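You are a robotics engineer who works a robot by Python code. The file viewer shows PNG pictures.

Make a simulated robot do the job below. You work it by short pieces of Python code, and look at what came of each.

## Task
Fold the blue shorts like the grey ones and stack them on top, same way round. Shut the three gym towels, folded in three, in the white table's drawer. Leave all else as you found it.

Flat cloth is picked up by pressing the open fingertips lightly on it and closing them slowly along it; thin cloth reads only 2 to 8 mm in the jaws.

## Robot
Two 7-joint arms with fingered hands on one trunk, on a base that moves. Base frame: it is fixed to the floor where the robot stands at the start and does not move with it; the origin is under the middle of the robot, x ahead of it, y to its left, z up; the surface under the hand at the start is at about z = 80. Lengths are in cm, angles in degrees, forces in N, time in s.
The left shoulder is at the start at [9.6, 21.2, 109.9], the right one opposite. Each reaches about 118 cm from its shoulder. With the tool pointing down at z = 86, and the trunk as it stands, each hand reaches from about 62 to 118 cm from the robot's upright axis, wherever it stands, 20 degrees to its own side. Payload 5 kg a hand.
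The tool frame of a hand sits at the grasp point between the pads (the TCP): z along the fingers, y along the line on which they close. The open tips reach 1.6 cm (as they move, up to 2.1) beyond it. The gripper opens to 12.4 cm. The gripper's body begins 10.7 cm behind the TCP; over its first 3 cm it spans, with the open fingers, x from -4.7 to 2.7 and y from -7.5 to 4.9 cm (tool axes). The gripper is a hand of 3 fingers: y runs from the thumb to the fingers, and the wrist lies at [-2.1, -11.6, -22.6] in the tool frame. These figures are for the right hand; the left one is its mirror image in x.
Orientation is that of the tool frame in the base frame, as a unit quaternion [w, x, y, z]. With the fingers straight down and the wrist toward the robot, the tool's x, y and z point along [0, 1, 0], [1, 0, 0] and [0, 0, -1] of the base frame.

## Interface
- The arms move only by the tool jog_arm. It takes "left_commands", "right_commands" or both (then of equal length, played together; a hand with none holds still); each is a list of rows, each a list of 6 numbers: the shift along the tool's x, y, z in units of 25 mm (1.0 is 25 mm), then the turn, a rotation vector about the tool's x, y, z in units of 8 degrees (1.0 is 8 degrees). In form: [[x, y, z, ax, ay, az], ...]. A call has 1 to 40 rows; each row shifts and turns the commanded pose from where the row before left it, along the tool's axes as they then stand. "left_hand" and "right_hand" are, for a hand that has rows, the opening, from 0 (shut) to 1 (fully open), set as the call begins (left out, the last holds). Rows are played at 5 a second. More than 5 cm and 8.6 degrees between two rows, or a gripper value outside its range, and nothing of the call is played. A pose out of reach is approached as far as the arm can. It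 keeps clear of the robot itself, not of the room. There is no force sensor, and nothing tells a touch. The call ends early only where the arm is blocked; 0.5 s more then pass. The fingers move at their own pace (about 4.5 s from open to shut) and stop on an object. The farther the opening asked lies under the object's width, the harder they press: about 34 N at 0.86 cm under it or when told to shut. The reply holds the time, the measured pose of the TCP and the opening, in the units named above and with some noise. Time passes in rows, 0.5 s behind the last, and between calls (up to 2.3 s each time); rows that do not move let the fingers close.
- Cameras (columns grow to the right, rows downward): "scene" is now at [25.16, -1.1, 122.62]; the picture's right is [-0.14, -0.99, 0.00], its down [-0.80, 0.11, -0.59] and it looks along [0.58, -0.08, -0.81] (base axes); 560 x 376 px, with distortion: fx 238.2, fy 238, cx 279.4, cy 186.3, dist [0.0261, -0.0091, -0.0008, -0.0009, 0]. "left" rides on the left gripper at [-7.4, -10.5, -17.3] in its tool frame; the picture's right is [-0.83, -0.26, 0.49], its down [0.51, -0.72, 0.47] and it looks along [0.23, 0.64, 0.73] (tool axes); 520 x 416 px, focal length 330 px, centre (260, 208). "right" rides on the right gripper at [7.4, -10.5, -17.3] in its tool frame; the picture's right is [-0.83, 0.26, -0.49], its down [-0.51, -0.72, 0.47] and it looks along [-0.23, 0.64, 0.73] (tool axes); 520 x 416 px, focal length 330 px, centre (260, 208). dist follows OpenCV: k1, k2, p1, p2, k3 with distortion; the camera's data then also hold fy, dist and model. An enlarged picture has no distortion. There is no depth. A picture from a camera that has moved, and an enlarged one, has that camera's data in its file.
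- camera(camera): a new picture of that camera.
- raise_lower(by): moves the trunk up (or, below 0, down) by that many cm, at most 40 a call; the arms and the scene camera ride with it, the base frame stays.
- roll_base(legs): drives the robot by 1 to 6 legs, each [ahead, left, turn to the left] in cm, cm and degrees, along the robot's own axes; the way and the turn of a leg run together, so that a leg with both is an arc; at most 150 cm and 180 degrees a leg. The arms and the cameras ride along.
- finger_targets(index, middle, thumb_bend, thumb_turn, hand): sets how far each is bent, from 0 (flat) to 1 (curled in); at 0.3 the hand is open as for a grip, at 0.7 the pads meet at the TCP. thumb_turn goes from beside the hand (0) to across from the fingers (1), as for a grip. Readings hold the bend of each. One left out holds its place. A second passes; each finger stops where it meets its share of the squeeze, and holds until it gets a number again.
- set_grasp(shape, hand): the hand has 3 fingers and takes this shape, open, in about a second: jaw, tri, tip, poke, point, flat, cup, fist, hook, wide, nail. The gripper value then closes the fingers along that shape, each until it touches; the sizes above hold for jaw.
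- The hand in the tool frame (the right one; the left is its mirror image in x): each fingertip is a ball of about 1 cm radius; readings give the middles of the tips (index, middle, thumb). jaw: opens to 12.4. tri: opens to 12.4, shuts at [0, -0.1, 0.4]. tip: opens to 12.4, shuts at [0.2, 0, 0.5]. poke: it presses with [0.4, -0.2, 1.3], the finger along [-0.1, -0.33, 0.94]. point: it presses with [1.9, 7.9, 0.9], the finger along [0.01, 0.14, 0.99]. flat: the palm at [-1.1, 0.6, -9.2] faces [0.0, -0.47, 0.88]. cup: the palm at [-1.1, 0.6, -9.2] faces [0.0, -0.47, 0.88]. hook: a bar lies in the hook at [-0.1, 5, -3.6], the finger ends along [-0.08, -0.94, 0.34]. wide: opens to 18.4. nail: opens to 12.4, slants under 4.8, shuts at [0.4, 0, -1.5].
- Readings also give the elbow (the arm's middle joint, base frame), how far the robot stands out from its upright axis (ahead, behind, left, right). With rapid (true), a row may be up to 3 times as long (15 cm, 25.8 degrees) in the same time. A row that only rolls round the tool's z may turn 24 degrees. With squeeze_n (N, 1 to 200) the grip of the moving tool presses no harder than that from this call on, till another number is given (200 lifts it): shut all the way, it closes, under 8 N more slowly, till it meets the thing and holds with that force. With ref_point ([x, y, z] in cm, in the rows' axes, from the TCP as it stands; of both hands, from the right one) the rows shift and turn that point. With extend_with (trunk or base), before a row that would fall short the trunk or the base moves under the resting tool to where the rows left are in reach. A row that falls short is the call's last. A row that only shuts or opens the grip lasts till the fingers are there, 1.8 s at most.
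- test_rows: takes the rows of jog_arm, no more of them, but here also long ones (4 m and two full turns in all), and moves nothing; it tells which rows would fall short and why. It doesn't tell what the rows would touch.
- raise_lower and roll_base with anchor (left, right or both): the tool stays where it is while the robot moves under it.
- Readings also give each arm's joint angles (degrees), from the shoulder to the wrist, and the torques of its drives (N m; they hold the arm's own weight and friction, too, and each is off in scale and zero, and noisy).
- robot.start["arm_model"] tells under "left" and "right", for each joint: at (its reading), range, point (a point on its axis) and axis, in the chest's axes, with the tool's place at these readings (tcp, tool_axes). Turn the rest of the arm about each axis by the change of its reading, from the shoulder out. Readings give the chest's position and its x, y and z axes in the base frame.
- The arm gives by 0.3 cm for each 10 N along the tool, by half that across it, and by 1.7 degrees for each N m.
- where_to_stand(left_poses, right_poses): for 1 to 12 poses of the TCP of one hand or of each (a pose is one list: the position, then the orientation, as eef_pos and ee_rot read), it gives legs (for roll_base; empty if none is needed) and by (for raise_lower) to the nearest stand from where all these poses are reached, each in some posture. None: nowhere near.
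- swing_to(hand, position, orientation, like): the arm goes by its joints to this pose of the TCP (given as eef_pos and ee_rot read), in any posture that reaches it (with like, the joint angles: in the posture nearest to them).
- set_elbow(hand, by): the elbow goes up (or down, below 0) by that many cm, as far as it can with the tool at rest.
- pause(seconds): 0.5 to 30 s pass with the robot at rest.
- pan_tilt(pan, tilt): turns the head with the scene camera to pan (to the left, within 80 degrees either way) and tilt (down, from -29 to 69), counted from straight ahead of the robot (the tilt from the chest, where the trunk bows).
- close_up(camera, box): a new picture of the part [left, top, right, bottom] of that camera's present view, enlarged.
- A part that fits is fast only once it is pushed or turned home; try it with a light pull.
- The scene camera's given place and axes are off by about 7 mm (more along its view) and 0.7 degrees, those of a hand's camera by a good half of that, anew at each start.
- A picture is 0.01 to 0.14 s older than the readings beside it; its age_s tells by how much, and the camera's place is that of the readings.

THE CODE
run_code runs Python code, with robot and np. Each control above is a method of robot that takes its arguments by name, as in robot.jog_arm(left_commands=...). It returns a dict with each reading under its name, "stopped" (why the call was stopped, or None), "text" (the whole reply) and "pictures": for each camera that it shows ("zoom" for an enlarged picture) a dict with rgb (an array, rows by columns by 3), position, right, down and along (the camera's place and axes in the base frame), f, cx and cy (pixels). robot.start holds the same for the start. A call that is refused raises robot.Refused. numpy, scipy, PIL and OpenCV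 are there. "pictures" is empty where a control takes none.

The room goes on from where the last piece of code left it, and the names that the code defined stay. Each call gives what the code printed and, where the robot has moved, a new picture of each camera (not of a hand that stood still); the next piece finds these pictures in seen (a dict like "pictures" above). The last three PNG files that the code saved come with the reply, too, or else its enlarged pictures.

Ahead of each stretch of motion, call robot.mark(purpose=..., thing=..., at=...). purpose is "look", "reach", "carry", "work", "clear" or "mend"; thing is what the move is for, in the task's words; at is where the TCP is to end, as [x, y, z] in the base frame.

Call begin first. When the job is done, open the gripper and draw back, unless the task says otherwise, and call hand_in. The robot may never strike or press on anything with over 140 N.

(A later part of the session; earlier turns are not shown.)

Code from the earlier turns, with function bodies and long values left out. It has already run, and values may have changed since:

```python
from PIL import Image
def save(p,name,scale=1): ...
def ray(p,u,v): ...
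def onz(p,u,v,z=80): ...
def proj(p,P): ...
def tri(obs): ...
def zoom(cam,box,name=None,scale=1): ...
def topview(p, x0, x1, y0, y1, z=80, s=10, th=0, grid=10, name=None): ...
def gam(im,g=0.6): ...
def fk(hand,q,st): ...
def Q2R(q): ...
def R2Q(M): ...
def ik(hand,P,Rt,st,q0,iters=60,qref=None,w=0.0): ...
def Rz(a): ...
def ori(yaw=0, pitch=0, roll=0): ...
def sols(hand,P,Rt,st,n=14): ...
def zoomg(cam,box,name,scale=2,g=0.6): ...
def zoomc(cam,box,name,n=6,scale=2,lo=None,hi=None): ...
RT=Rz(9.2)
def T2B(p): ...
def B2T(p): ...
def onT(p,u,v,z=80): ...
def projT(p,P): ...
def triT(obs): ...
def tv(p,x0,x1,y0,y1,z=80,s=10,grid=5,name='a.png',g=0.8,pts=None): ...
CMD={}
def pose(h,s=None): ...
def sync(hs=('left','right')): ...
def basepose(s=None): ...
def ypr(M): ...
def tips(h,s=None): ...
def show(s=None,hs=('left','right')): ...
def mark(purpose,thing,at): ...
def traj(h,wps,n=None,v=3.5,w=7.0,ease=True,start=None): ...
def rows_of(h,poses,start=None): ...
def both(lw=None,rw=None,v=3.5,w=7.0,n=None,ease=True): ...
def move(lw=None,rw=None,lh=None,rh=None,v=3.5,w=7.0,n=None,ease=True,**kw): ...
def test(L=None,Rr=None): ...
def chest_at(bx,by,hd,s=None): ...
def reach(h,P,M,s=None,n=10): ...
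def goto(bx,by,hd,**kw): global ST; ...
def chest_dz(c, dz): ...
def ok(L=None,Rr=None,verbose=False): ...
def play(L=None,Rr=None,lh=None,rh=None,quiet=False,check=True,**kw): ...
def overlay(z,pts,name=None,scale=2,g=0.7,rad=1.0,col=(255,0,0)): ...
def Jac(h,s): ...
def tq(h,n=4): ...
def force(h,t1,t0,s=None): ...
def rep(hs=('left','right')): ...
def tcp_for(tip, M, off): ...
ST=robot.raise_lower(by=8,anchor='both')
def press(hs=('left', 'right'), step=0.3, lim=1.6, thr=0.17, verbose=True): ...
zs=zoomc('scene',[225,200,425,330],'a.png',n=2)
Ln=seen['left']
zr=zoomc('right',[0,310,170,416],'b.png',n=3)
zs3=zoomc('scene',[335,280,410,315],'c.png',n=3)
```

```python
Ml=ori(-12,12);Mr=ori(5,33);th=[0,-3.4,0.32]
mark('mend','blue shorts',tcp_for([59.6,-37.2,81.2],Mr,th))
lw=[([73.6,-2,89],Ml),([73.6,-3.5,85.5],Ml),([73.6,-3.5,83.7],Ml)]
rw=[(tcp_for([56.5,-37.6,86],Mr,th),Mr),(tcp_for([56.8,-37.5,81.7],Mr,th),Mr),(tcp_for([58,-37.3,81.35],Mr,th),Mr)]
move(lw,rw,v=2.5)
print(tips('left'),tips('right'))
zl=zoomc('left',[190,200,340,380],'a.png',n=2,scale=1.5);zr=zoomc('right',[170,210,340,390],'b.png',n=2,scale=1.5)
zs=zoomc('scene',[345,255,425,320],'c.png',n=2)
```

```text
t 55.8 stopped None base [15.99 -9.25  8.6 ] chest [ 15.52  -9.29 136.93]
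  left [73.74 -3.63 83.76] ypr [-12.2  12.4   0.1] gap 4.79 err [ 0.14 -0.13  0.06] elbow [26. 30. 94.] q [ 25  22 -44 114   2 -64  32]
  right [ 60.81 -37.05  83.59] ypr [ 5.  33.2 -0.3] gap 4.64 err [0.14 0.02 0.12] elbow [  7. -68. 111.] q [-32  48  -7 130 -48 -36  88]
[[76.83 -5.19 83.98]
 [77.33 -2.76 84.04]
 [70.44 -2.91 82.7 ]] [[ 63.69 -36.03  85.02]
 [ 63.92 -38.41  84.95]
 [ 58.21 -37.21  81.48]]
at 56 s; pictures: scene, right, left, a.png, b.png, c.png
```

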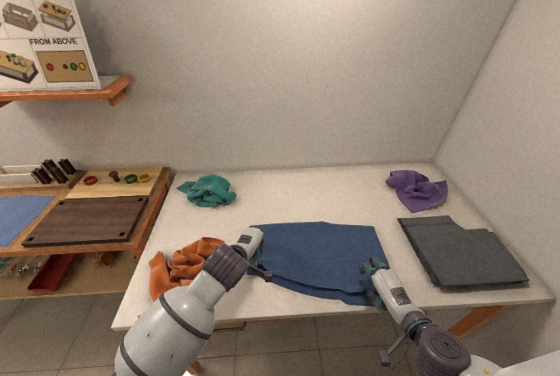

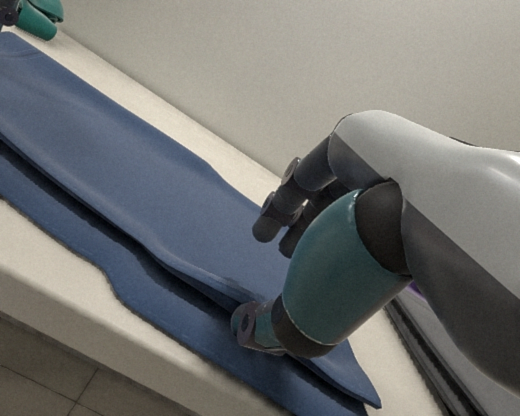

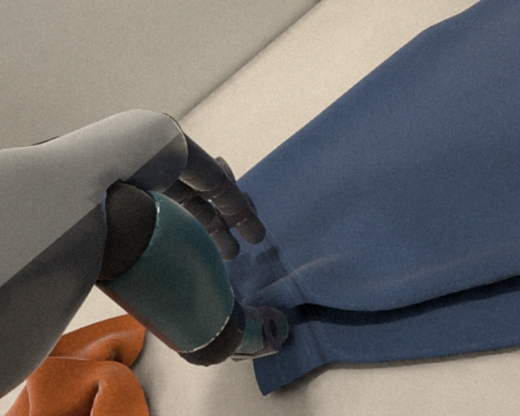

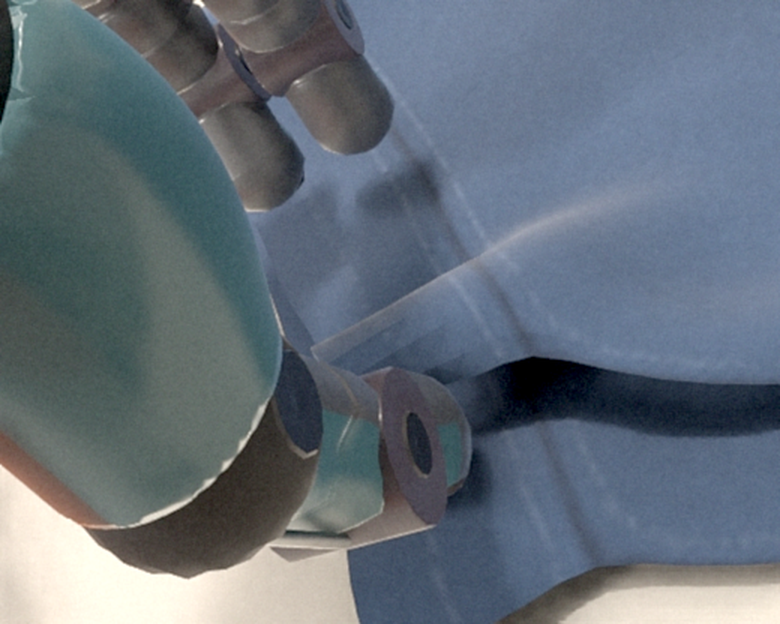

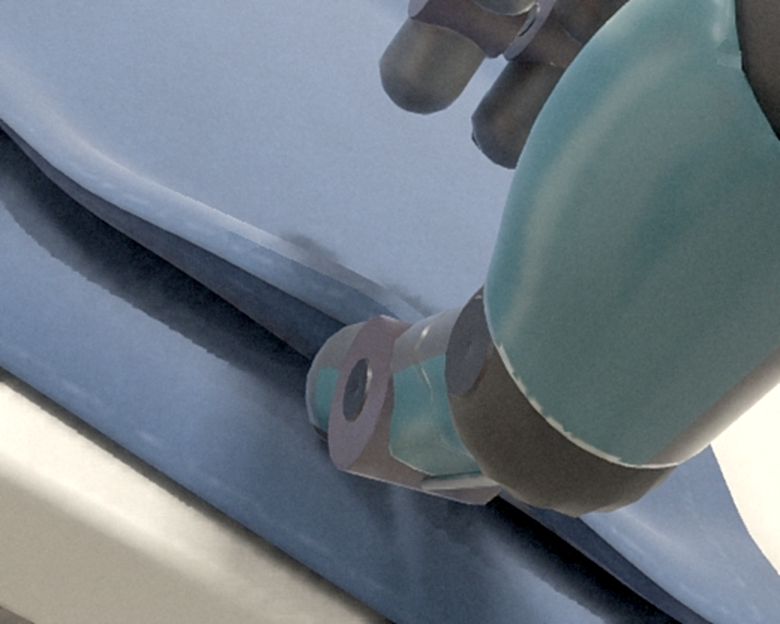

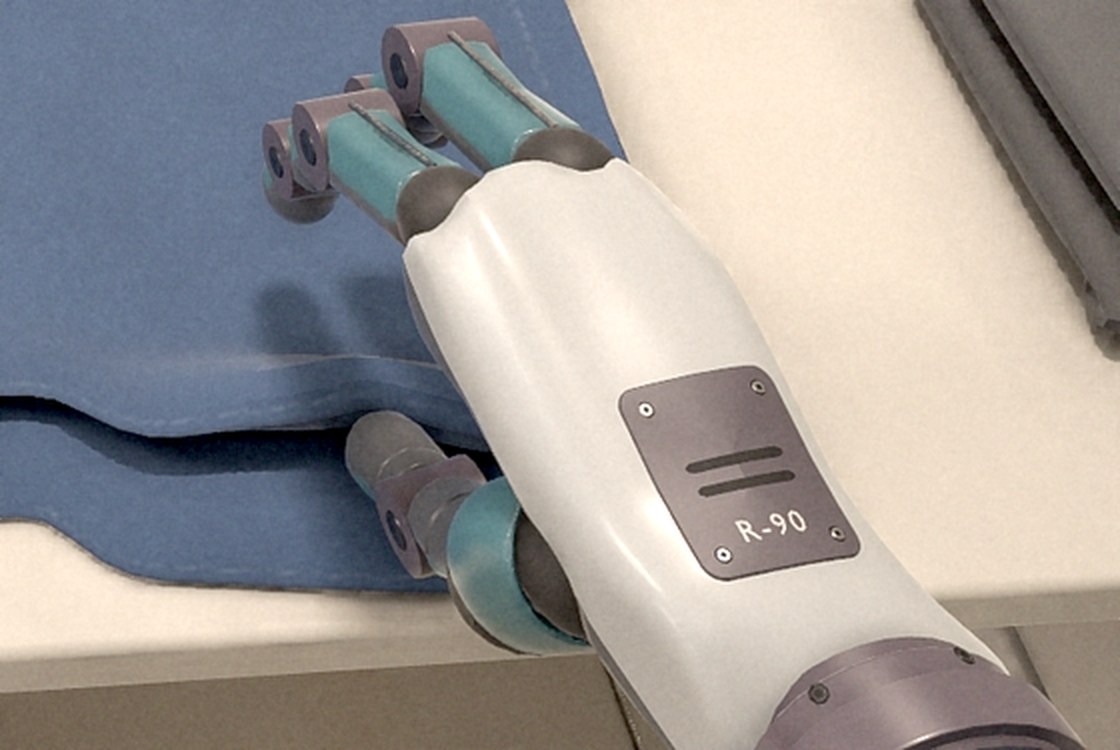

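```python
Mr2=ori(5,9)
move([([73.6,-3.4,83.1],ori(-12,8))],[(tcp_for([58.2,-37.3,81.35],Mr2,th),Mr2)],v=2,quiet=True)
print(tips('right'))
play([CMD['left']]*8,[CMD['right']]*8,lh=0,rh=0,check=False)
print(tips('left'),tips('right'))
zl=zoomc('left',[190,200,340,380],'a.png',n=2,scale=1.5);zr=zoomc('right',[170,210,340,390],'b.png',n=2,scale=1.5)
```

```text
[[ 64.75 -35.92  82.43]
 [ 64.95 -38.3   82.36]
 [ 58.32 -37.18  81.45]]
t 60.1 stopped None base [15.99 -9.25  8.6 ] chest [ 15.5   -9.29 136.87]
  left [73.68 -3.4  83.26] ypr [-12.    8.4  -0.1] gap 0.0 err [ 0.08 -0.    0.16] elbow [27. 30. 94.] q [ 26  22 -44 113   5 -68  32]
  right [ 61.57 -36.96  82.35] ypr [ 5.   9.3 -0.2] gap 0.0 err [0.08 0.05 0.15] elbow [ 21. -74. 117.] q [-16  66 -18 132  -4 -52  73]
[[74.34 -4.44 82.85]
 [74.37 -2.41 82.74]
 [72.66 -3.17 82.56]] [[ 61.89 -36.05  81.88]
 [ 61.76 -38.24  81.93]
 [ 60.51 -37.09  81.76]]
at 60 s; pictures: scene, right, left, a.png, b.png
```

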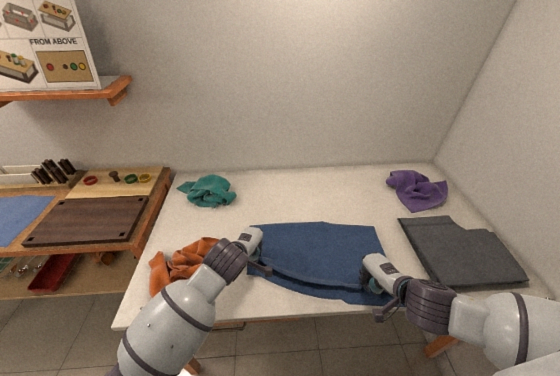

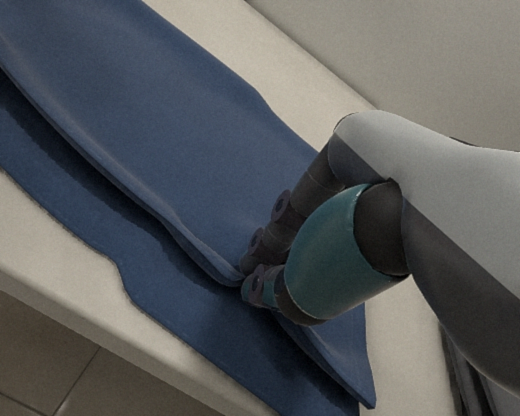

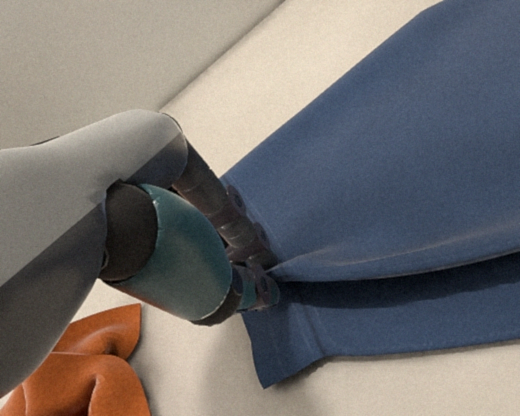

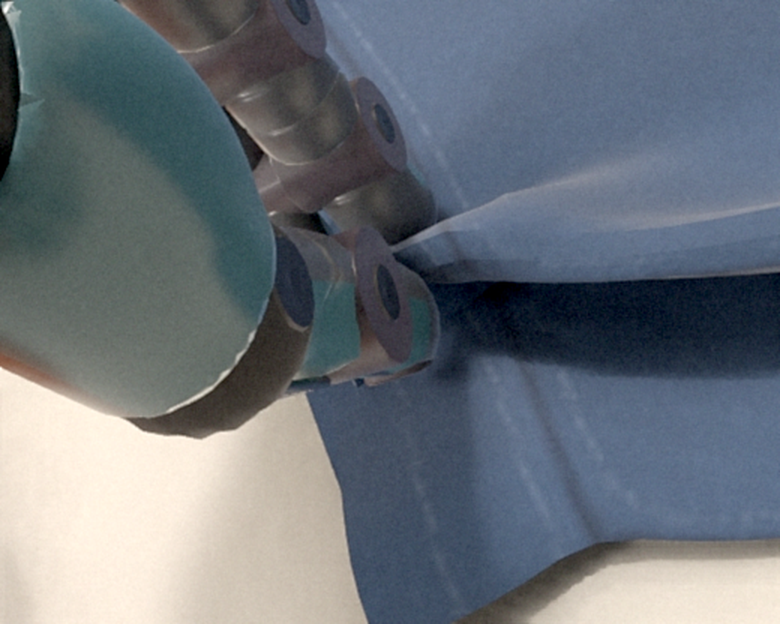

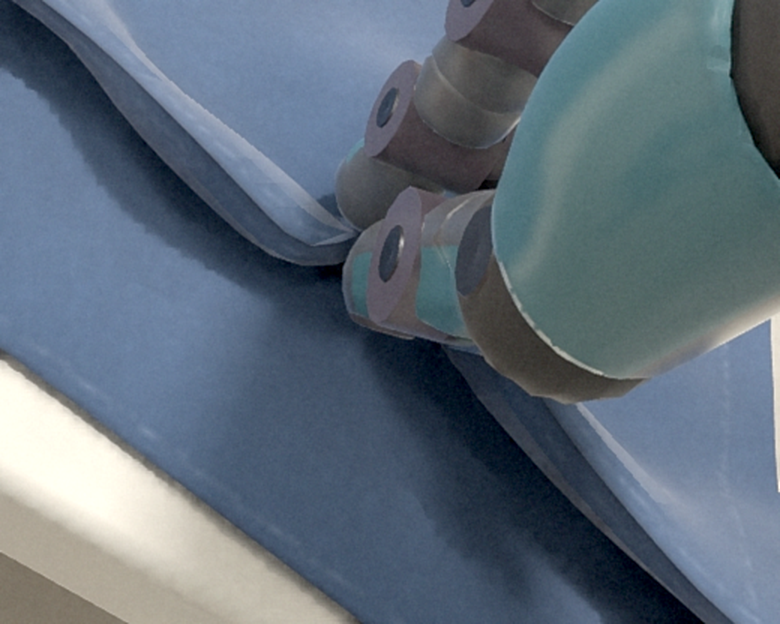

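```python
mark('work','blue shorts',[58.3,-37,82.8])
move([([72,-3.2,85.5],ori(-8,18)),([70,-2.9,84.5],ori(-5,28)),([69.6,-2.8,83.2],ori(-5,30))],[([60.5,-37,85.5],ori(3,18)),([58.8,-36.9,84.5],ori(0,28)),([58.3,-36.8,82.8],ori(0,30))],v=1.3)
zs=zoomc('scene',[225,200,425,330],'a.png',n=2);tv([zs],50,95,-55,5,z=80.8,s=18,name='b.png')
```

```text
t 62.3 stopped None base [15.99 -9.25  8.6 ] chest [ 15.42  -9.31 136.92]
  left [69.61 -2.87 83.27] ypr [-5.  30.2 -0.3] gap 0.0 err [ 0.01 -0.07  0.07] elbow [14. 28. 91.] q [  9  22 -41 118 -27 -47  47]
  right [ 58.37 -36.82  82.85] ypr [ 0.  30.2 -0.3] gap 0.0 err [ 0.07 -0.02  0.05] elbow [  8. -69. 111.] q [-32  50 -11 132 -47 -45  89]
at 62 s; pictures: scene, right, left, a.png, b.png
```

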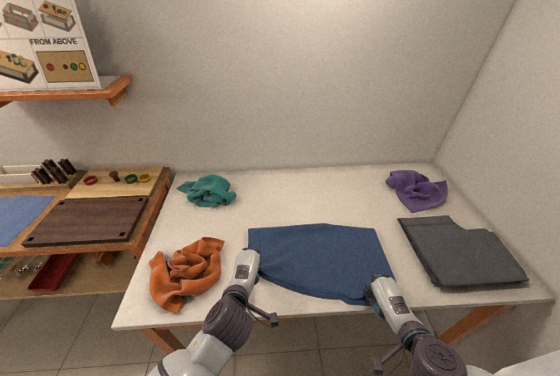

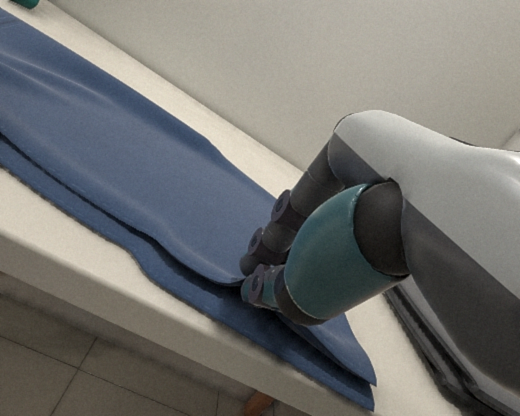

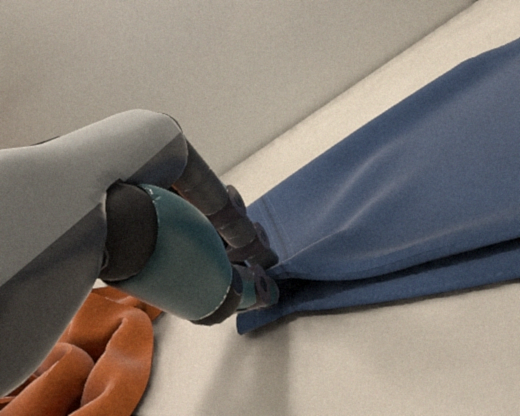

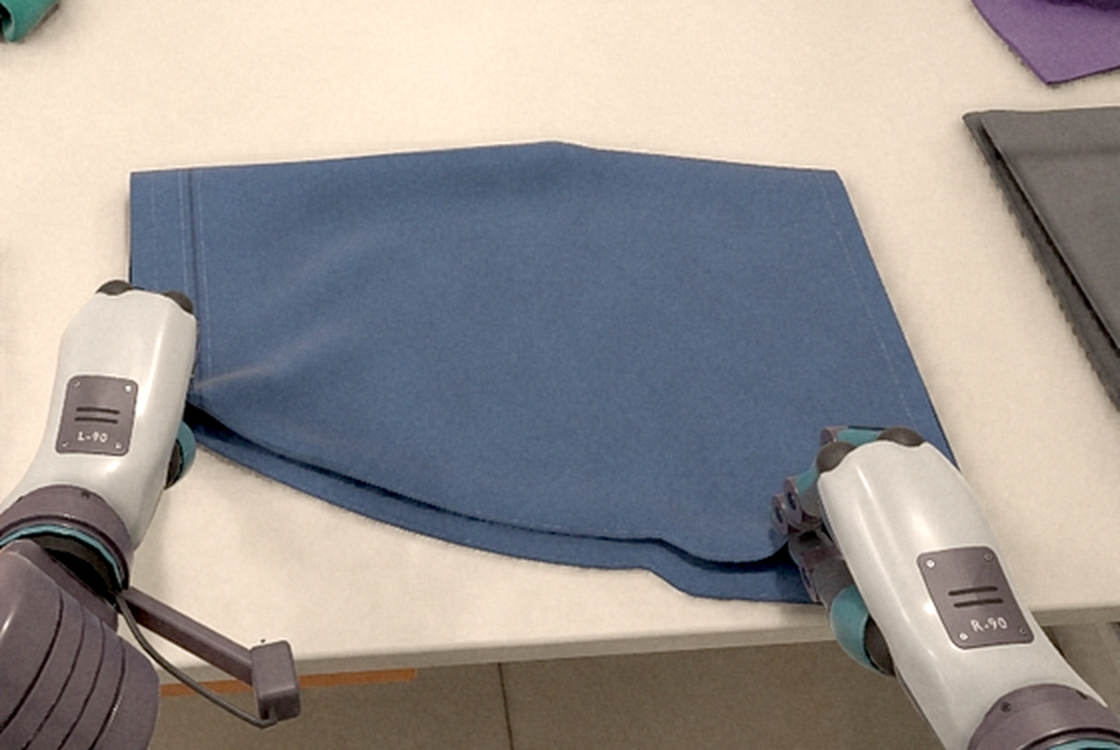

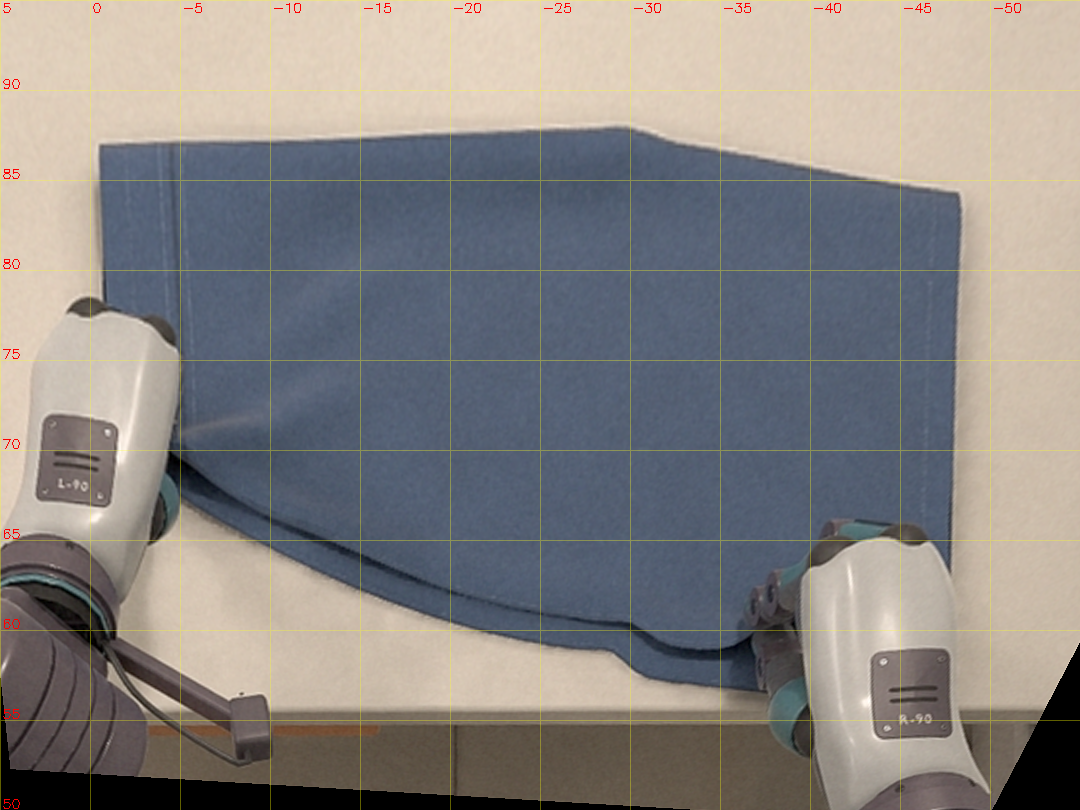

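```python
move([([69.5,-2.8,83.0],ori(-5,25))],[([57.3,-36.6,82.6],ori(0,25))],n=2,quiet=True)
mark('clear','blue shorts',[64,-2,92])
L,Rr=both([([69.3,-2.8,83.7],None)],[([57.2,-36.6,83.3],None)],n=4,ease=False);play(L,Rr,lh=0.3,rh=0.3,quiet=True)
move([([66.3,-2.5,84.8],None),([66,0,92],ori(-20,15))],[([54.3,-36.6,84.3],None),([55,-34,92],ori(0,12))],v=2.5)
zs=zoomc('scene',[225,200,425,330],'a.png',n=2);tv([zs],50,95,-55,5,z=80.8,s=18,name='b.png')
```

```text
right hand would fall short: row 4, 5, 6 (row 4: joint 4 at its end (1 is at the shoulder); short by 0.3 cm and 0.0 degrees; no clear posture reaches the last pose from here; it does with the base 0.0 cm ahead and 10.0 to the left; it does with the tool turned by [-5.0, 30.0, 0.0] degrees about the base axes; with extend_with the robot looks for a place from which the rows are in reach)
Traceback (most recent call last):
  File "code44", line 5, in <module>
    move([([66.3,-2.5,84.8],None),([66,0,92],ori(-20,15))],[([54.3,-36.6,84.3],None),([55,-34,92],ori(0,12))],v=2.5)
    ~~~~^^^^^^^^^^^^^^^^^^^^^^^^^^^^^^^^^^^^^^^^^^^^^^^^^^^^^^^^^^^^^^^^^^^^^^^^^^^^^^^^^^^^^^^^^^^^^^^^^^^^^^^^^^^^
  File "code12", line 79, in move
    L,Rr=both(lw,rw,v,w,n,ease);return play(L,Rr,lh,rh,**kw)
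                                       ~~~~^^^^^^^^^^^^^^^^^
  File "code17", line 13, in play
    if check and (L or Rr) and not ok(L,Rr): raise RuntimeError('out of reach')
                                             ^^^^^^^^^^^^^^^^^^^^^^^^^^^^^^^^^^
RuntimeError: out of reach
at 65 s; pictures: scene, right, left
```

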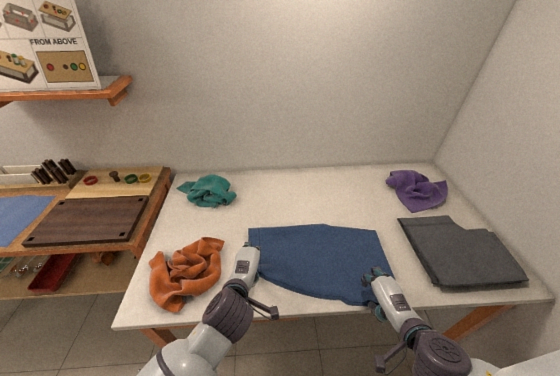

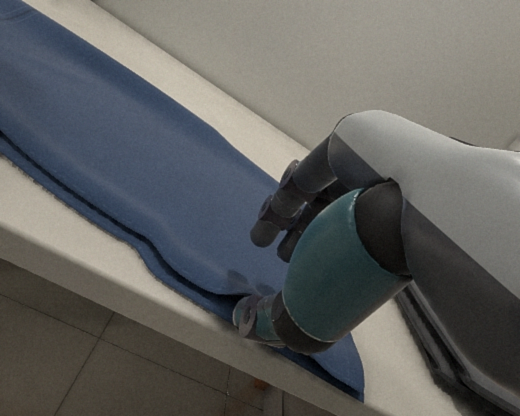

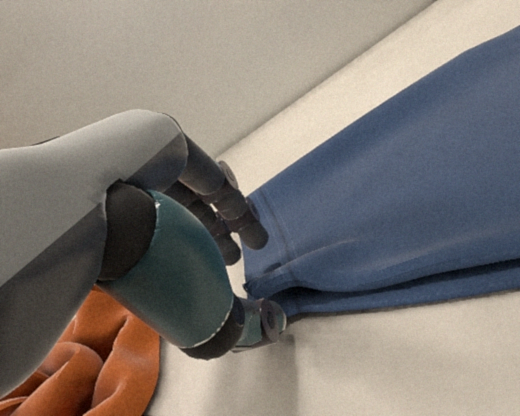

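```python
def sim(h,poses,c,q0):
    q=np.array(q0,float);out=[]
    for P,M in poses:
        q,e,pts=ik(h,T2B(P),RT@M,c,q,iters=25);out.append((q.copy(),e,pts@RT))
    return out
QN={'left':[40,25,-40,105,15,-70,25],'right':[40,25,-40,105,15,-70,25]}
def best(h,P,M,c,n=7):
    # postures along the elbow circle in the ordinary shoulder branch
    res=[]
    for q2 in np.linspace(-15,85,n):
        qr=np.array(QN[h],float);qr[1]=q2;qr[2]=-30
        q,e,pts=ik(h,T2B(P),RT@M,c,qr,iters=50)
        if e<0.3 and q[1]<88: res.append((q,pts[3]@RT))
    return res
def summ(h,P,M,c):
    r=best(h,P,M,c)
    if not r: return 'none'
    r.sort(key=lambda a:a[1][2]);return '%s..%s q%s'%(r[0][1].round(0),r[-1][1].round(0),r[len(r)//2][0].round().astype(int))
print('pick')
for b in ((16,-9,8),(16,10,-25),(20,25,-40),(24,35,-48)):
    c=chest_at(*b);print(b);print('  L',summ('left',[84.3,-3.5,82],ori(-108),c));print('  R',summ('right',[71,-3.5,82],ori(-70),c))
    print('  Lup',summ('left',[84,-14,131],ori(-60,40),c));print('  Rup',summ('right',[76,-24,131],ori(-25,40),c))
print('place')
for b in ((16,-20,-25),(12,-35,-20),(10,-45,-10)):
    c=chest_at(*b);print(b)
    for X,z,pp in ((84,131,40),(60,110,20),(84,86,-10)):
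        print('  L',X,z,summ('left',[X,-62,z],ori(-20,pp),c));print('  R',X,z,summ('right',[X,-75.3,z],ori(18,pp),c))
```

```text
pick
(16, -9, 8)
  L [ 49.  24. 106.]..[ 51.  28. 110.] q[ 63  16 -61  63  87 -80 -81]
  R [ 28. -14.  92.]..[ 66. -34. 122.] q[  17  -20  -18   98  -57 -108   80]
  Lup [ 50.  21. 106.]..[ 51.  34. 114.] q[ 64  19 -35 108  70 -57  -8]
  Rup none
(16, 10, -25)
  L [ 58.  37. 101.]..[ 64.  42. 110.] q[ 52  39 -53  81  86 -66 -59]
  R [24. -5. 92.]..[ 47. -31. 118.] q[  19  -15  -35   96  -45 -101   69]
  Lup [ 60.  26. 103.]..[ 67.  42. 114.] q[ 55  33 -24 120  45 -62  15]
  Rup [ 37. -26. 101.]..[ 33. -43. 112.] q[ 56  19 -33 129  -3 -93  37]
(20, 25, -40)
  L [ 66.  44. 100.]..[ 74.  48. 110.] q[ 48  42 -49  86  79 -59 -44]
  R [23.  8. 91.]..[ 33. -23. 110.] q[  27   -2  -46   98  -26 -101   68]
  Lup [ 66.  28. 103.]..[ 77.  42. 113.] q[ 54  31 -23 121  29 -69  25]
  Rup [ 31. -17. 103.]..[ 23. -30. 112.] q[ 58  19 -31 120  12 -77  31]
(24, 35, -48)
  L [ 71.  47. 100.]..[ 80.  50. 109.] q[ 47  41 -48  87  73 -57 -35]
  R [24. 18. 91.]..[23. -6. 98.] q[ 29   1 -45  98 -20 -95  62]
  Lup [ 70.  30. 103.]..[ 82.  41. 113.] q[ 56  28 -25 119  19 -73  29]
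  Rup [ 29. -10. 105.]..[ 20. -20. 113.] q[ 60  20 -30 112  23 -67  24]
place
(16, -20, -25)
  L 84 131 [ 55. -25. 107.]..[ 66. -16. 115.] q[ 65   2 -42 104 -17 -89  43]
  R 84 131 [ 33. -71. 110.]..[ 24. -82. 119.] q[ 64  40 -25  90  82 -52 -21]
  L 60 110 [ 39. -23.  96.]..[ 71. -19. 134.] q[  45   -5  -56  115  -25 -108   49]
  R 60 110 [ 10. -71. 101.]..[ -1. -85. 124.] q[ 31  66 -17 114  86 -48 -18]
  L 84 86 [ 52. -23. 102.]..[ 58. -18. 105.] q[ 53  -2 -39  68   7 -83  42]
  R 84 86 [ 35. -67. 107.]..[ 34. -72. 112.] q[ 62  25 -43  58  59 -68 -28]
(12, -35, -20)
  L 84 131 [ 53. -29. 104.]..[ 62. -18. 113.] q[ 61  11 -36 115  -7 -87  38]
  R 84 131 [ 34. -81. 107.]..[ 27. -94. 116.] q[ 61  35 -25 102  61 -53  -2]
  L 60 110 [ 37. -26.  93.]..[ 66. -16. 121.] q[  41    7  -51  130  -17 -107   45]
  R 60 110 [ 10. -83.  98.]..[   3. -101.  121.] q[ 29  58 -17 128  61 -54   7]
  L 84 86 [ 48. -27.  99.]..[ 54. -21. 103.] q[ 49   8 -38  79  14 -84  35]
  R 84 86 [ 34. -77. 104.]..[ 33. -83. 109.] q[ 58  23 -43  69  50 -70 -12]
(10, -45, -10)
  L 84 131 [ 49. -32. 104.]..[ 56. -19. 112.] q[ 60  12 -36 115   1 -81  34]
  R 84 131 [ 37. -87. 105.]..[  31. -103.  116.] q[ 56  38 -20 111  48 -57  11]
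  L 60 110 [ 33. -28.  92.]..[ 48. -17. 102.] q[  39   11  -50  135   -8 -102   40]
  R 60 110 [ 13. -91.  96.]..[  10. -112.  123.] q[ 21  57 -12 137  46 -60  23]
  L 84 86 [ 44. -31.  99.]..[ 49. -24. 103.] q[ 50   8 -41  79  18 -81  28]
  R 84 86 [ 34. -84. 101.]..[ 35. -92. 107.] q[ 52  27 -40  79  44 -72   0]
at 65 s; pictures: none, as the robot has not moved
```

```python
def pre(P,M,bnew):
    # pose now that becomes (P,M) once the base has rolled to bnew
    b=basepose();A=Rz(b[2]-bnew[2]);return A@(np.array(P,float)-[bnew[0],bnew[1],0])+[b[0],b[1],0],A@M
BP=(18,22,-37)
pl=pre([84,-3.5,97],ori(-108),BP);pr=pre([70.5,-3.5,97],ori(-70,8),BP);print(pl[0],ypr(pl[1]),pr[0],ypr(pr[1]))
lw=[([66.5,-2.5,84.8],None),([66.5,-1,92],ori(-15,18)),([72,12,98],ori(-40,8)),pl]
rw=[([55.2,-36.8,83.6],ori(0,22)),([56,-36,88],ori(0,15)),([64,-25,96],ori(0,10)),pr]
L,Rr=both(lw,rw,v=3.5)
print(ok(L,Rr,verbose=True))
c={'chest position':ST['chest position'],'chest axes':ST['chest axes']}
for h,s in (('left',L),('right',Rr)):
    o=sim(h,s,c,ST[h+'_joint angles']);print(h,o[-1][0].round(),o[-1][1],o[-1][2][3].round())
print([round(float(np.linalg.norm(a[0]-b[0])),1) for a,b in zip(L,Rr)])
```

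```text
[80.38 20.06 97.  ] [-62.4  -0.    0. ] [70.94 10.41 97.  ] [-24.4   8.    0. ]
right hand would fall short: row 4, 5, 6, 7, 8 (row 4: joint 4 at its end (1 is at the shoulder); short by 0.8 cm and 1.0 degrees; another posture of the arm reaches the last pose; with extend_with the robot looks for a place from which the rows are in reach)
False
left [ 56.  45. -45.  95.  83. -71. -38.] 0.008668354087439111 [ 36.  48. 113.]
right [  31.   -8.  -45.  107.  -38. -113.   59.] 0.010006974587955122 [ 38. -18.  94.]
[36.2, 36.3, 35.7, 34.8, 32.9, 30.4, 28.1, 26.5, 25.6, 24.9, 24.1, 23.2, 21.9, 20.2, 18.4, 16.7, 15.1, 14.1, 13.6, 13.5]
at 65 s; pictures: scene
```

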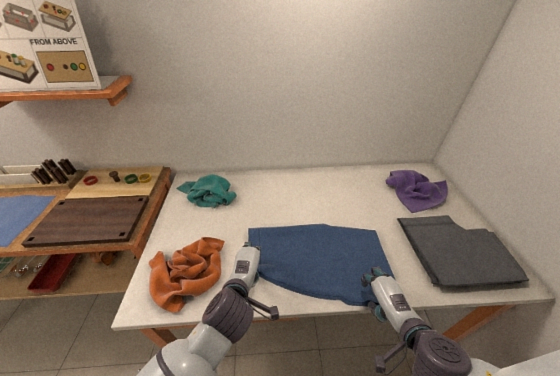

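```python
pr=pre([69.5,-3.5,95],ori(-70,6),BP);pl=pre([84.5,-3.5,95],ori(-108),BP)
lw=[([66.5,-2.5,84.8],None),([66.5,-1,92],ori(-15,18)),([73,13,96],ori(-42,6)),pl]
rw=[([55.2,-36.8,83.2],ori(0,12)),([56,-36.5,87],ori(0,2)),([66,-27,93],ori(0,2)),pr]
L,Rr=both(lw,rw,v=3.5)
mark('reach','blue shorts',[70.5,-3.5,95])
play(L,Rr,lh=0.3,rh=0.3)
zs=zoomc('scene',[225,200,425,330],'a.png',n=2);tv([zs],50,95,-55,5,z=80.8,s=18,name='b.png')
```

```text
t 69.5 stopped None base [15.99 -9.25  8.6 ] chest [ 15.51  -9.25 136.92]
  left [80.73 20.38 95.12] ypr [-62.4   0.2  -0.1] gap 3.71 err [-0.01 -0.04  0.12] elbow [ 36.  47. 112.] q [ 54  44 -45  93  82 -70 -40]
  right [70.31  9.78 95.05] ypr [-24.1   5.9  -0.2] gap 3.82 err [0.07 0.09 0.05] elbow [ 40. -21.  94.] q [  34   -4  -49  108  -31 -115   65]
at 70 s; pictures: scene, right, left, a.png, b.png
```

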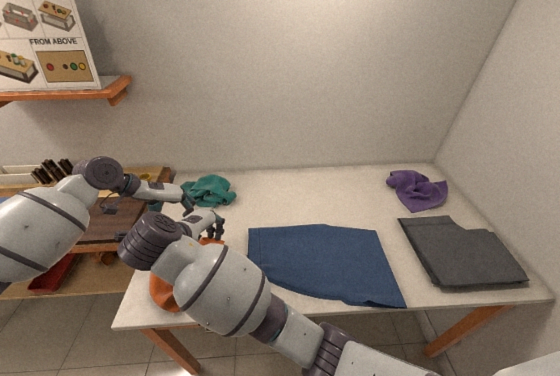

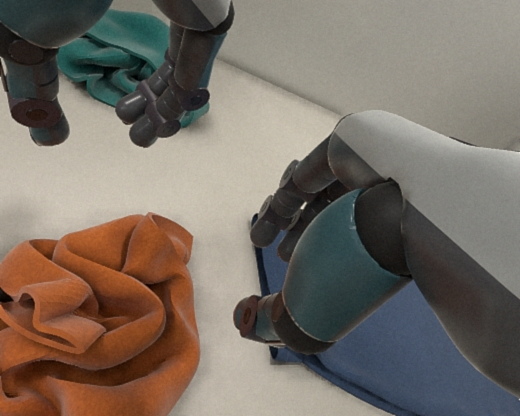

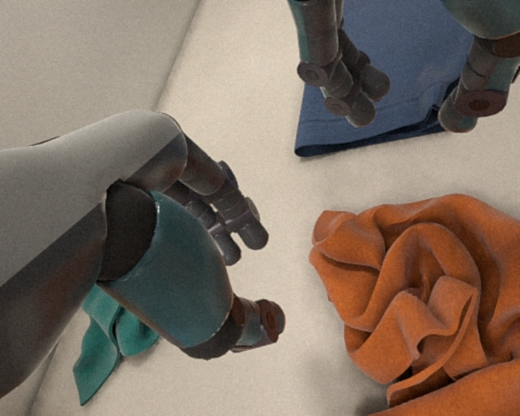

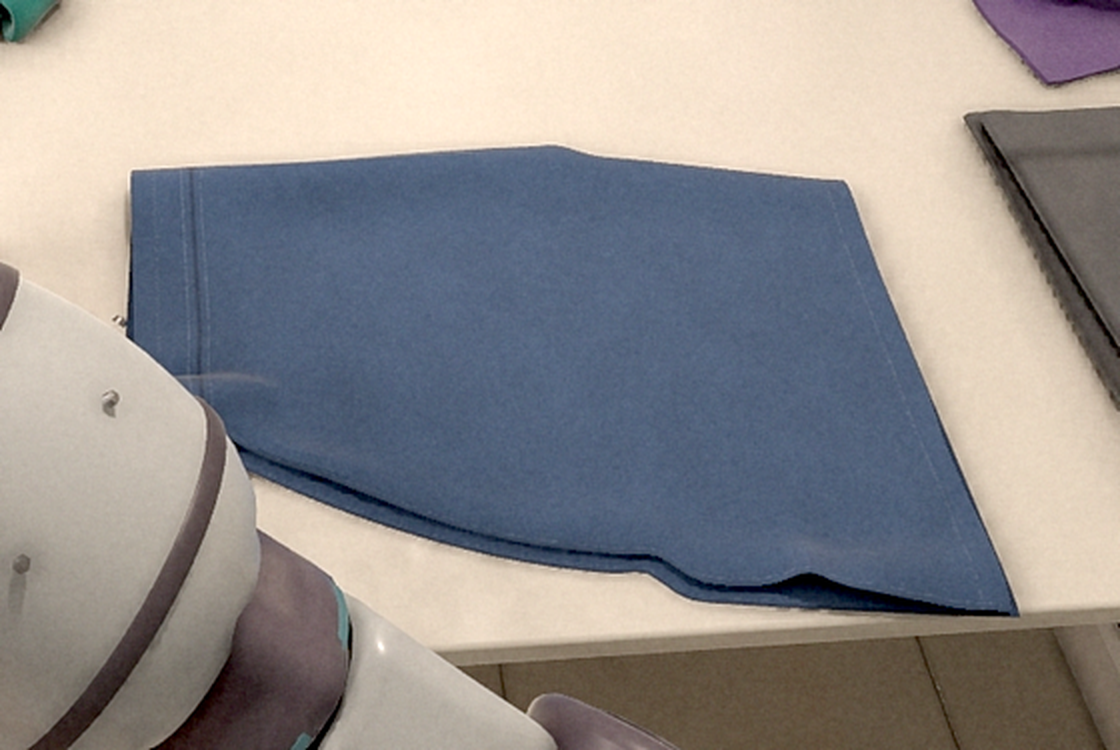

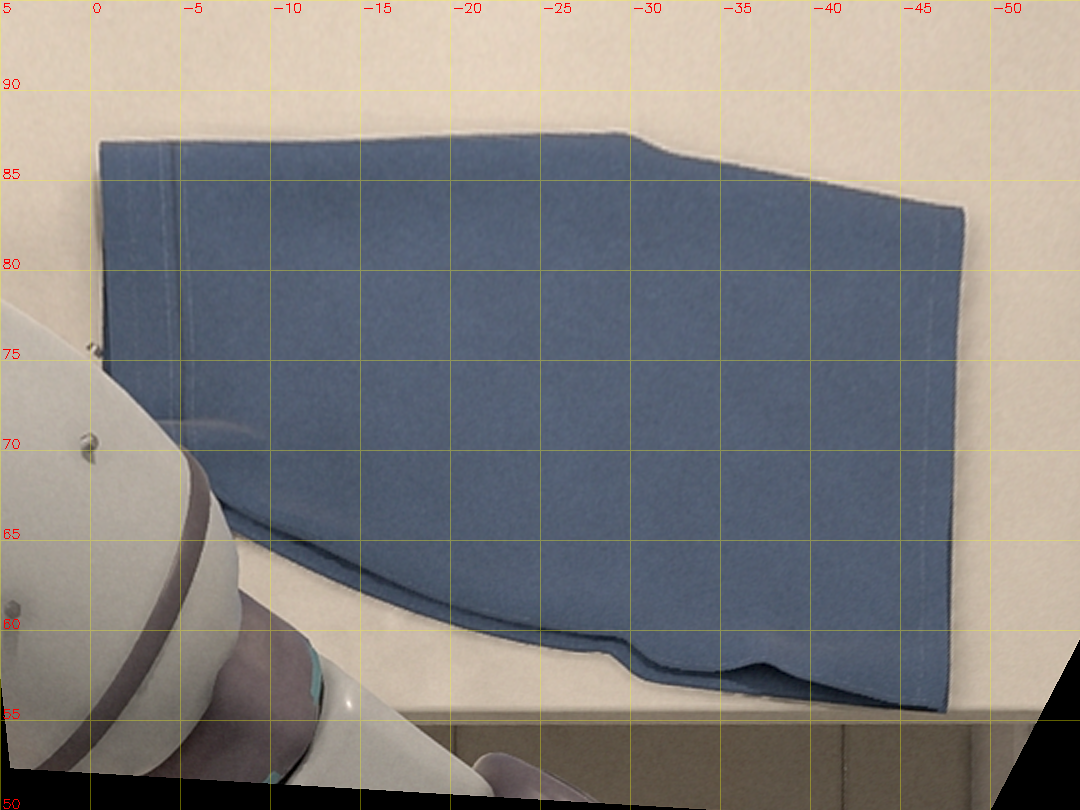

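```python
goto(*BP)
ST=robot.pan_tilt(pan=5,tilt=45)
```

```text
t 73.1 stopped None base [ 17.45  21.88 -36.4 ] chest [ 17.41  21.98 136.91]
  left [84.52 -3.19 95.13] ypr [-107.3    0.2   -0.1] gap 3.71 err [0. 0. 0.] elbow [ 72.  47. 112.] q [ 54  44 -45  93  82 -70 -40]
  right [69.61 -3.32 95.09] ypr [-69.6   5.9  -0. ] gap 3.82 err [0. 0. 0.] elbow [27. -4. 94.] q [  34   -4  -48  108  -31 -115   65]
at 74 s; pictures: scene, right, left
```

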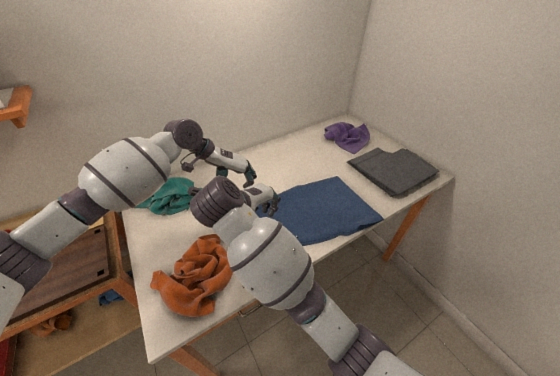

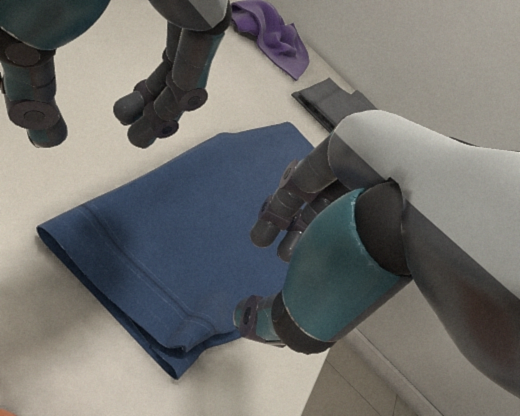

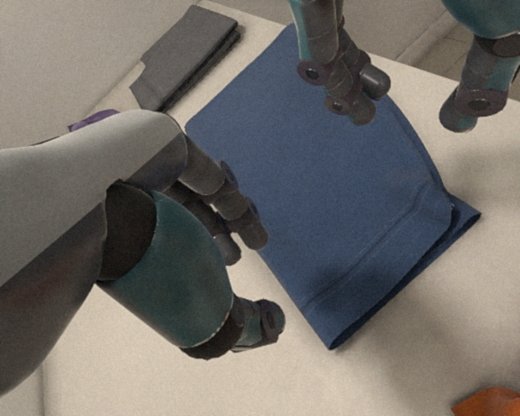

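```python
Ln=seen['left'];Rn=seen['right']
zl=zoomc('left',[290,160,500,360],'a.png',n=3);zr=zoomc('right',[20,190,260,390],'b.png',n=3)
print('fold corner',triT([(Ln,331,350),(Rn,37,227)]),'low side corner',triT([(Ln,481,214),(Rn,177,379)]))
o1=tv([Ln],62,92,-14,6,z=81.2,s=26,name=None);o2=tv([Rn],62,92,-14,6,z=80.8,s=26,name=None)
Image.fromarray(np.hstack([o1,o2])).save('c.png')
```

```text
fold corner (array([86.33, -1.44, 79.95]), array([0.35, 0.35])) low side corner (array([67.59, -1.07, 79.9 ]), array([0.35, 0.35]))
at 74 s; pictures: a.png, b.png, c.png
```

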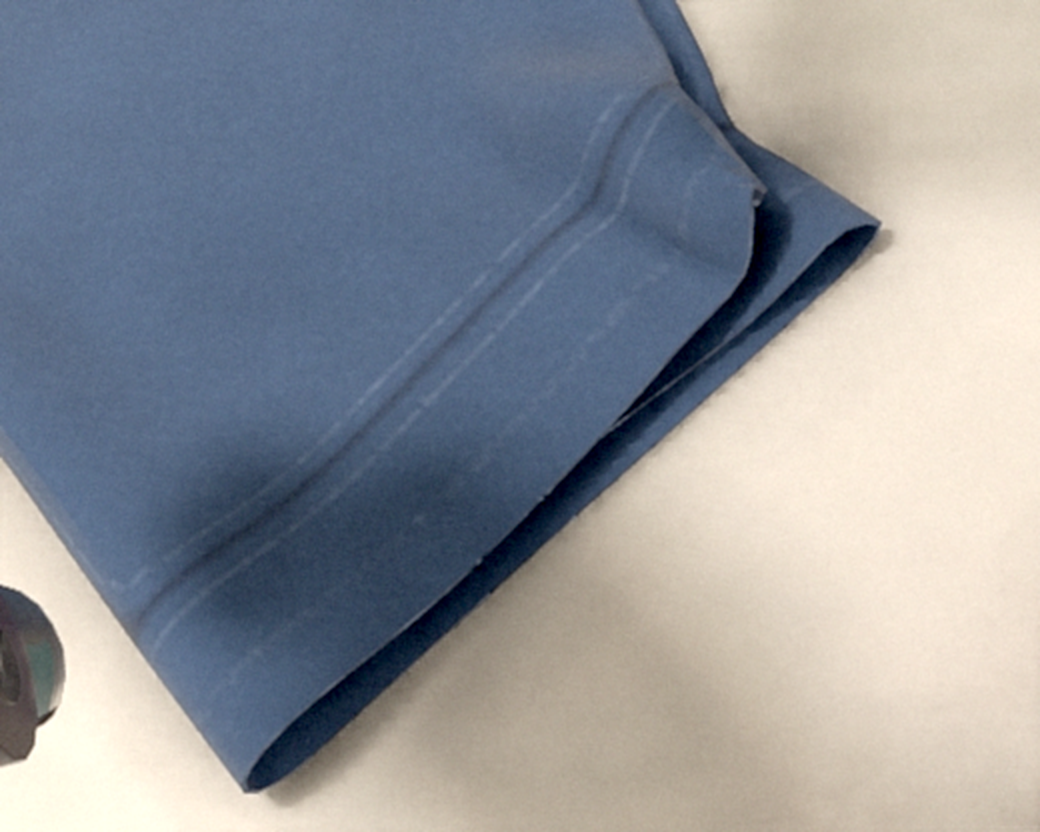

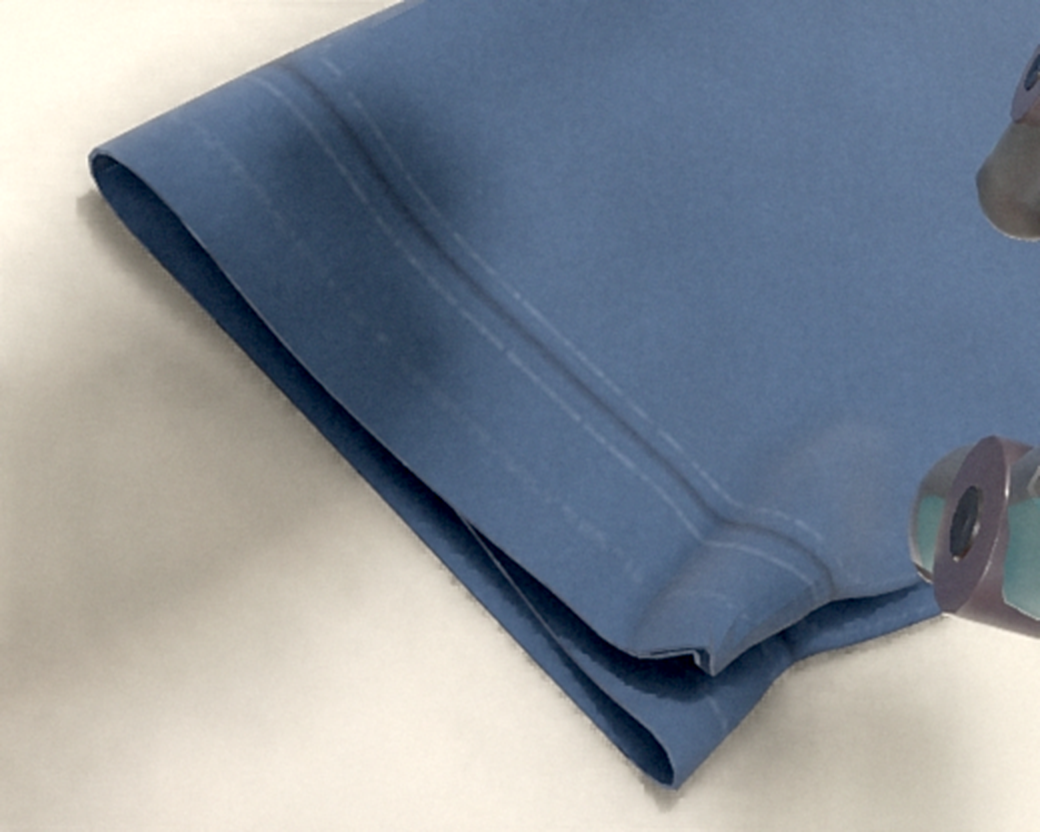

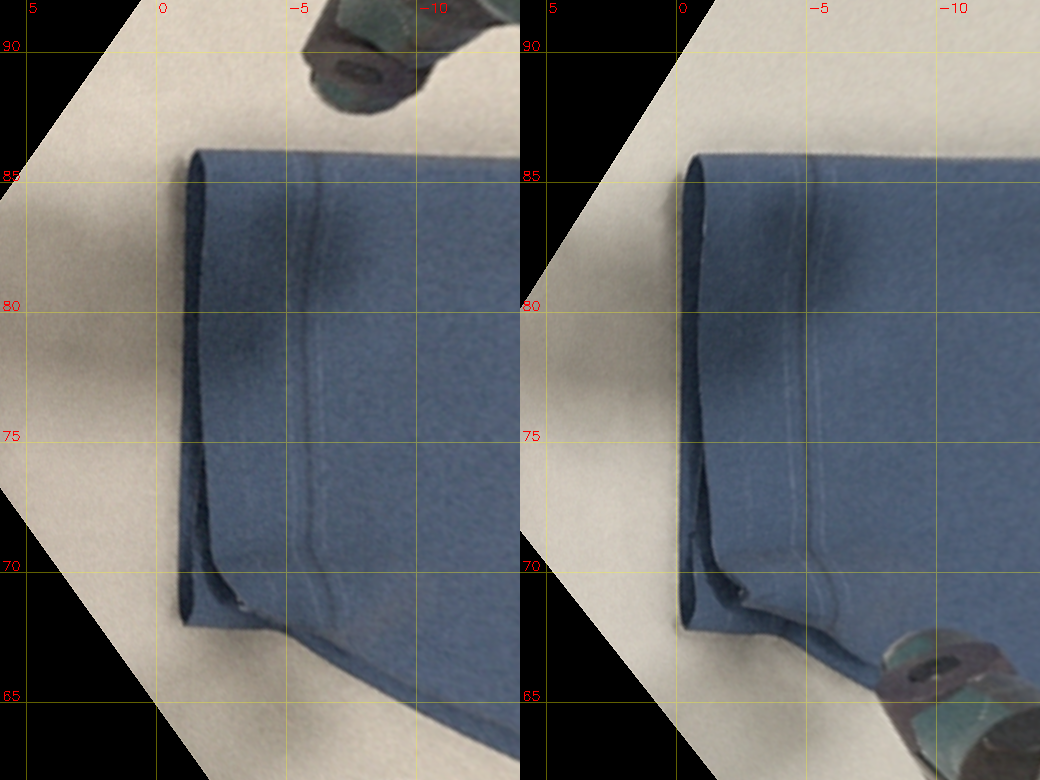

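```python
mark('reach','blue shorts',[71.2,-4.2,81.6])
Ml=ori(-110,1.8);Mr=ori(-70,1.8)
move([([83.8,-4.4,86],Ml),([83.6,-4.5,82.6],Ml)],[([71,-4.1,86],ori(-70,3)),([71.2,-4.2,82.2],Mr)],v=2.5)
t0={h:np.array(ST[h+'_joint torques']) for h in ('left','right')}
print(press(step=0.4,lim=1.6,thr=0.2));rep()
zl=zoomc('left',[190,200,400,380],'a.png',n=2,scale=1.5);zr=zoomc('right',[130,200,340,390],'b.png',n=2,scale=1.5)
```

```text
t 76.0 stopped None base [ 17.46  21.9  -36.4 ] chest [ 17.42  22.05 136.92]
  left [83.63 -4.41 82.63] ypr [-109.9    1.6    0.1] gap 3.71 err [0.03 0.09 0.03] elbow [ 69.  45. 108.] q [ 48  39 -47  84  82 -63 -52]
  right [71.23 -4.13 82.19] ypr [-69.8   2.   -0.1] gap 3.82 err [ 0.03  0.07 -0.01] elbow [24. -6. 93.] q [  33    0  -52   96  -22 -104   77]
left cmd z 82.2 lag 0.06 F [0.3 0.3 3.2]
right cmd z 81.8 lag 0.03 F [ 0.8 -1.   0.8]
left cmd z 81.8 lag 0.28 F [ 1.3 -1.8  7.8]
right cmd z 81.4 lag 0.37 F [ 1.8 -0.4  7. ]
{'left': True, 'right': True}
left [83.6 -4.5 81.8] err [-0.03  0.03  0.31] [-109.87    1.7     0.27] F [ 1.3 -1.8  7.8] [37.65, 13.89, 12.1, 4.34, 0.36, 0.28, 0.37] [[-0.82, 2.75, 0.52], [1.58, 2.74, 0.49], [-0.02, -2.9, 0.35]] 3.67
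right [71.2 -4.2 81.4] err [-0.02  0.14  0.37] [-69.77   1.67   0.04] F [ 1.8 -0.4  7. ] [20.93, -11.81, 4.17, 10.25, -0.03, -0.28, -0.34] [[0.9, 2.85, 0.5], [-1.71, 2.84, 0.43], [0.0, -2.82, 0.45]] 3.59
at 77 s; pictures: scene, right, left, a.png, b.png
```

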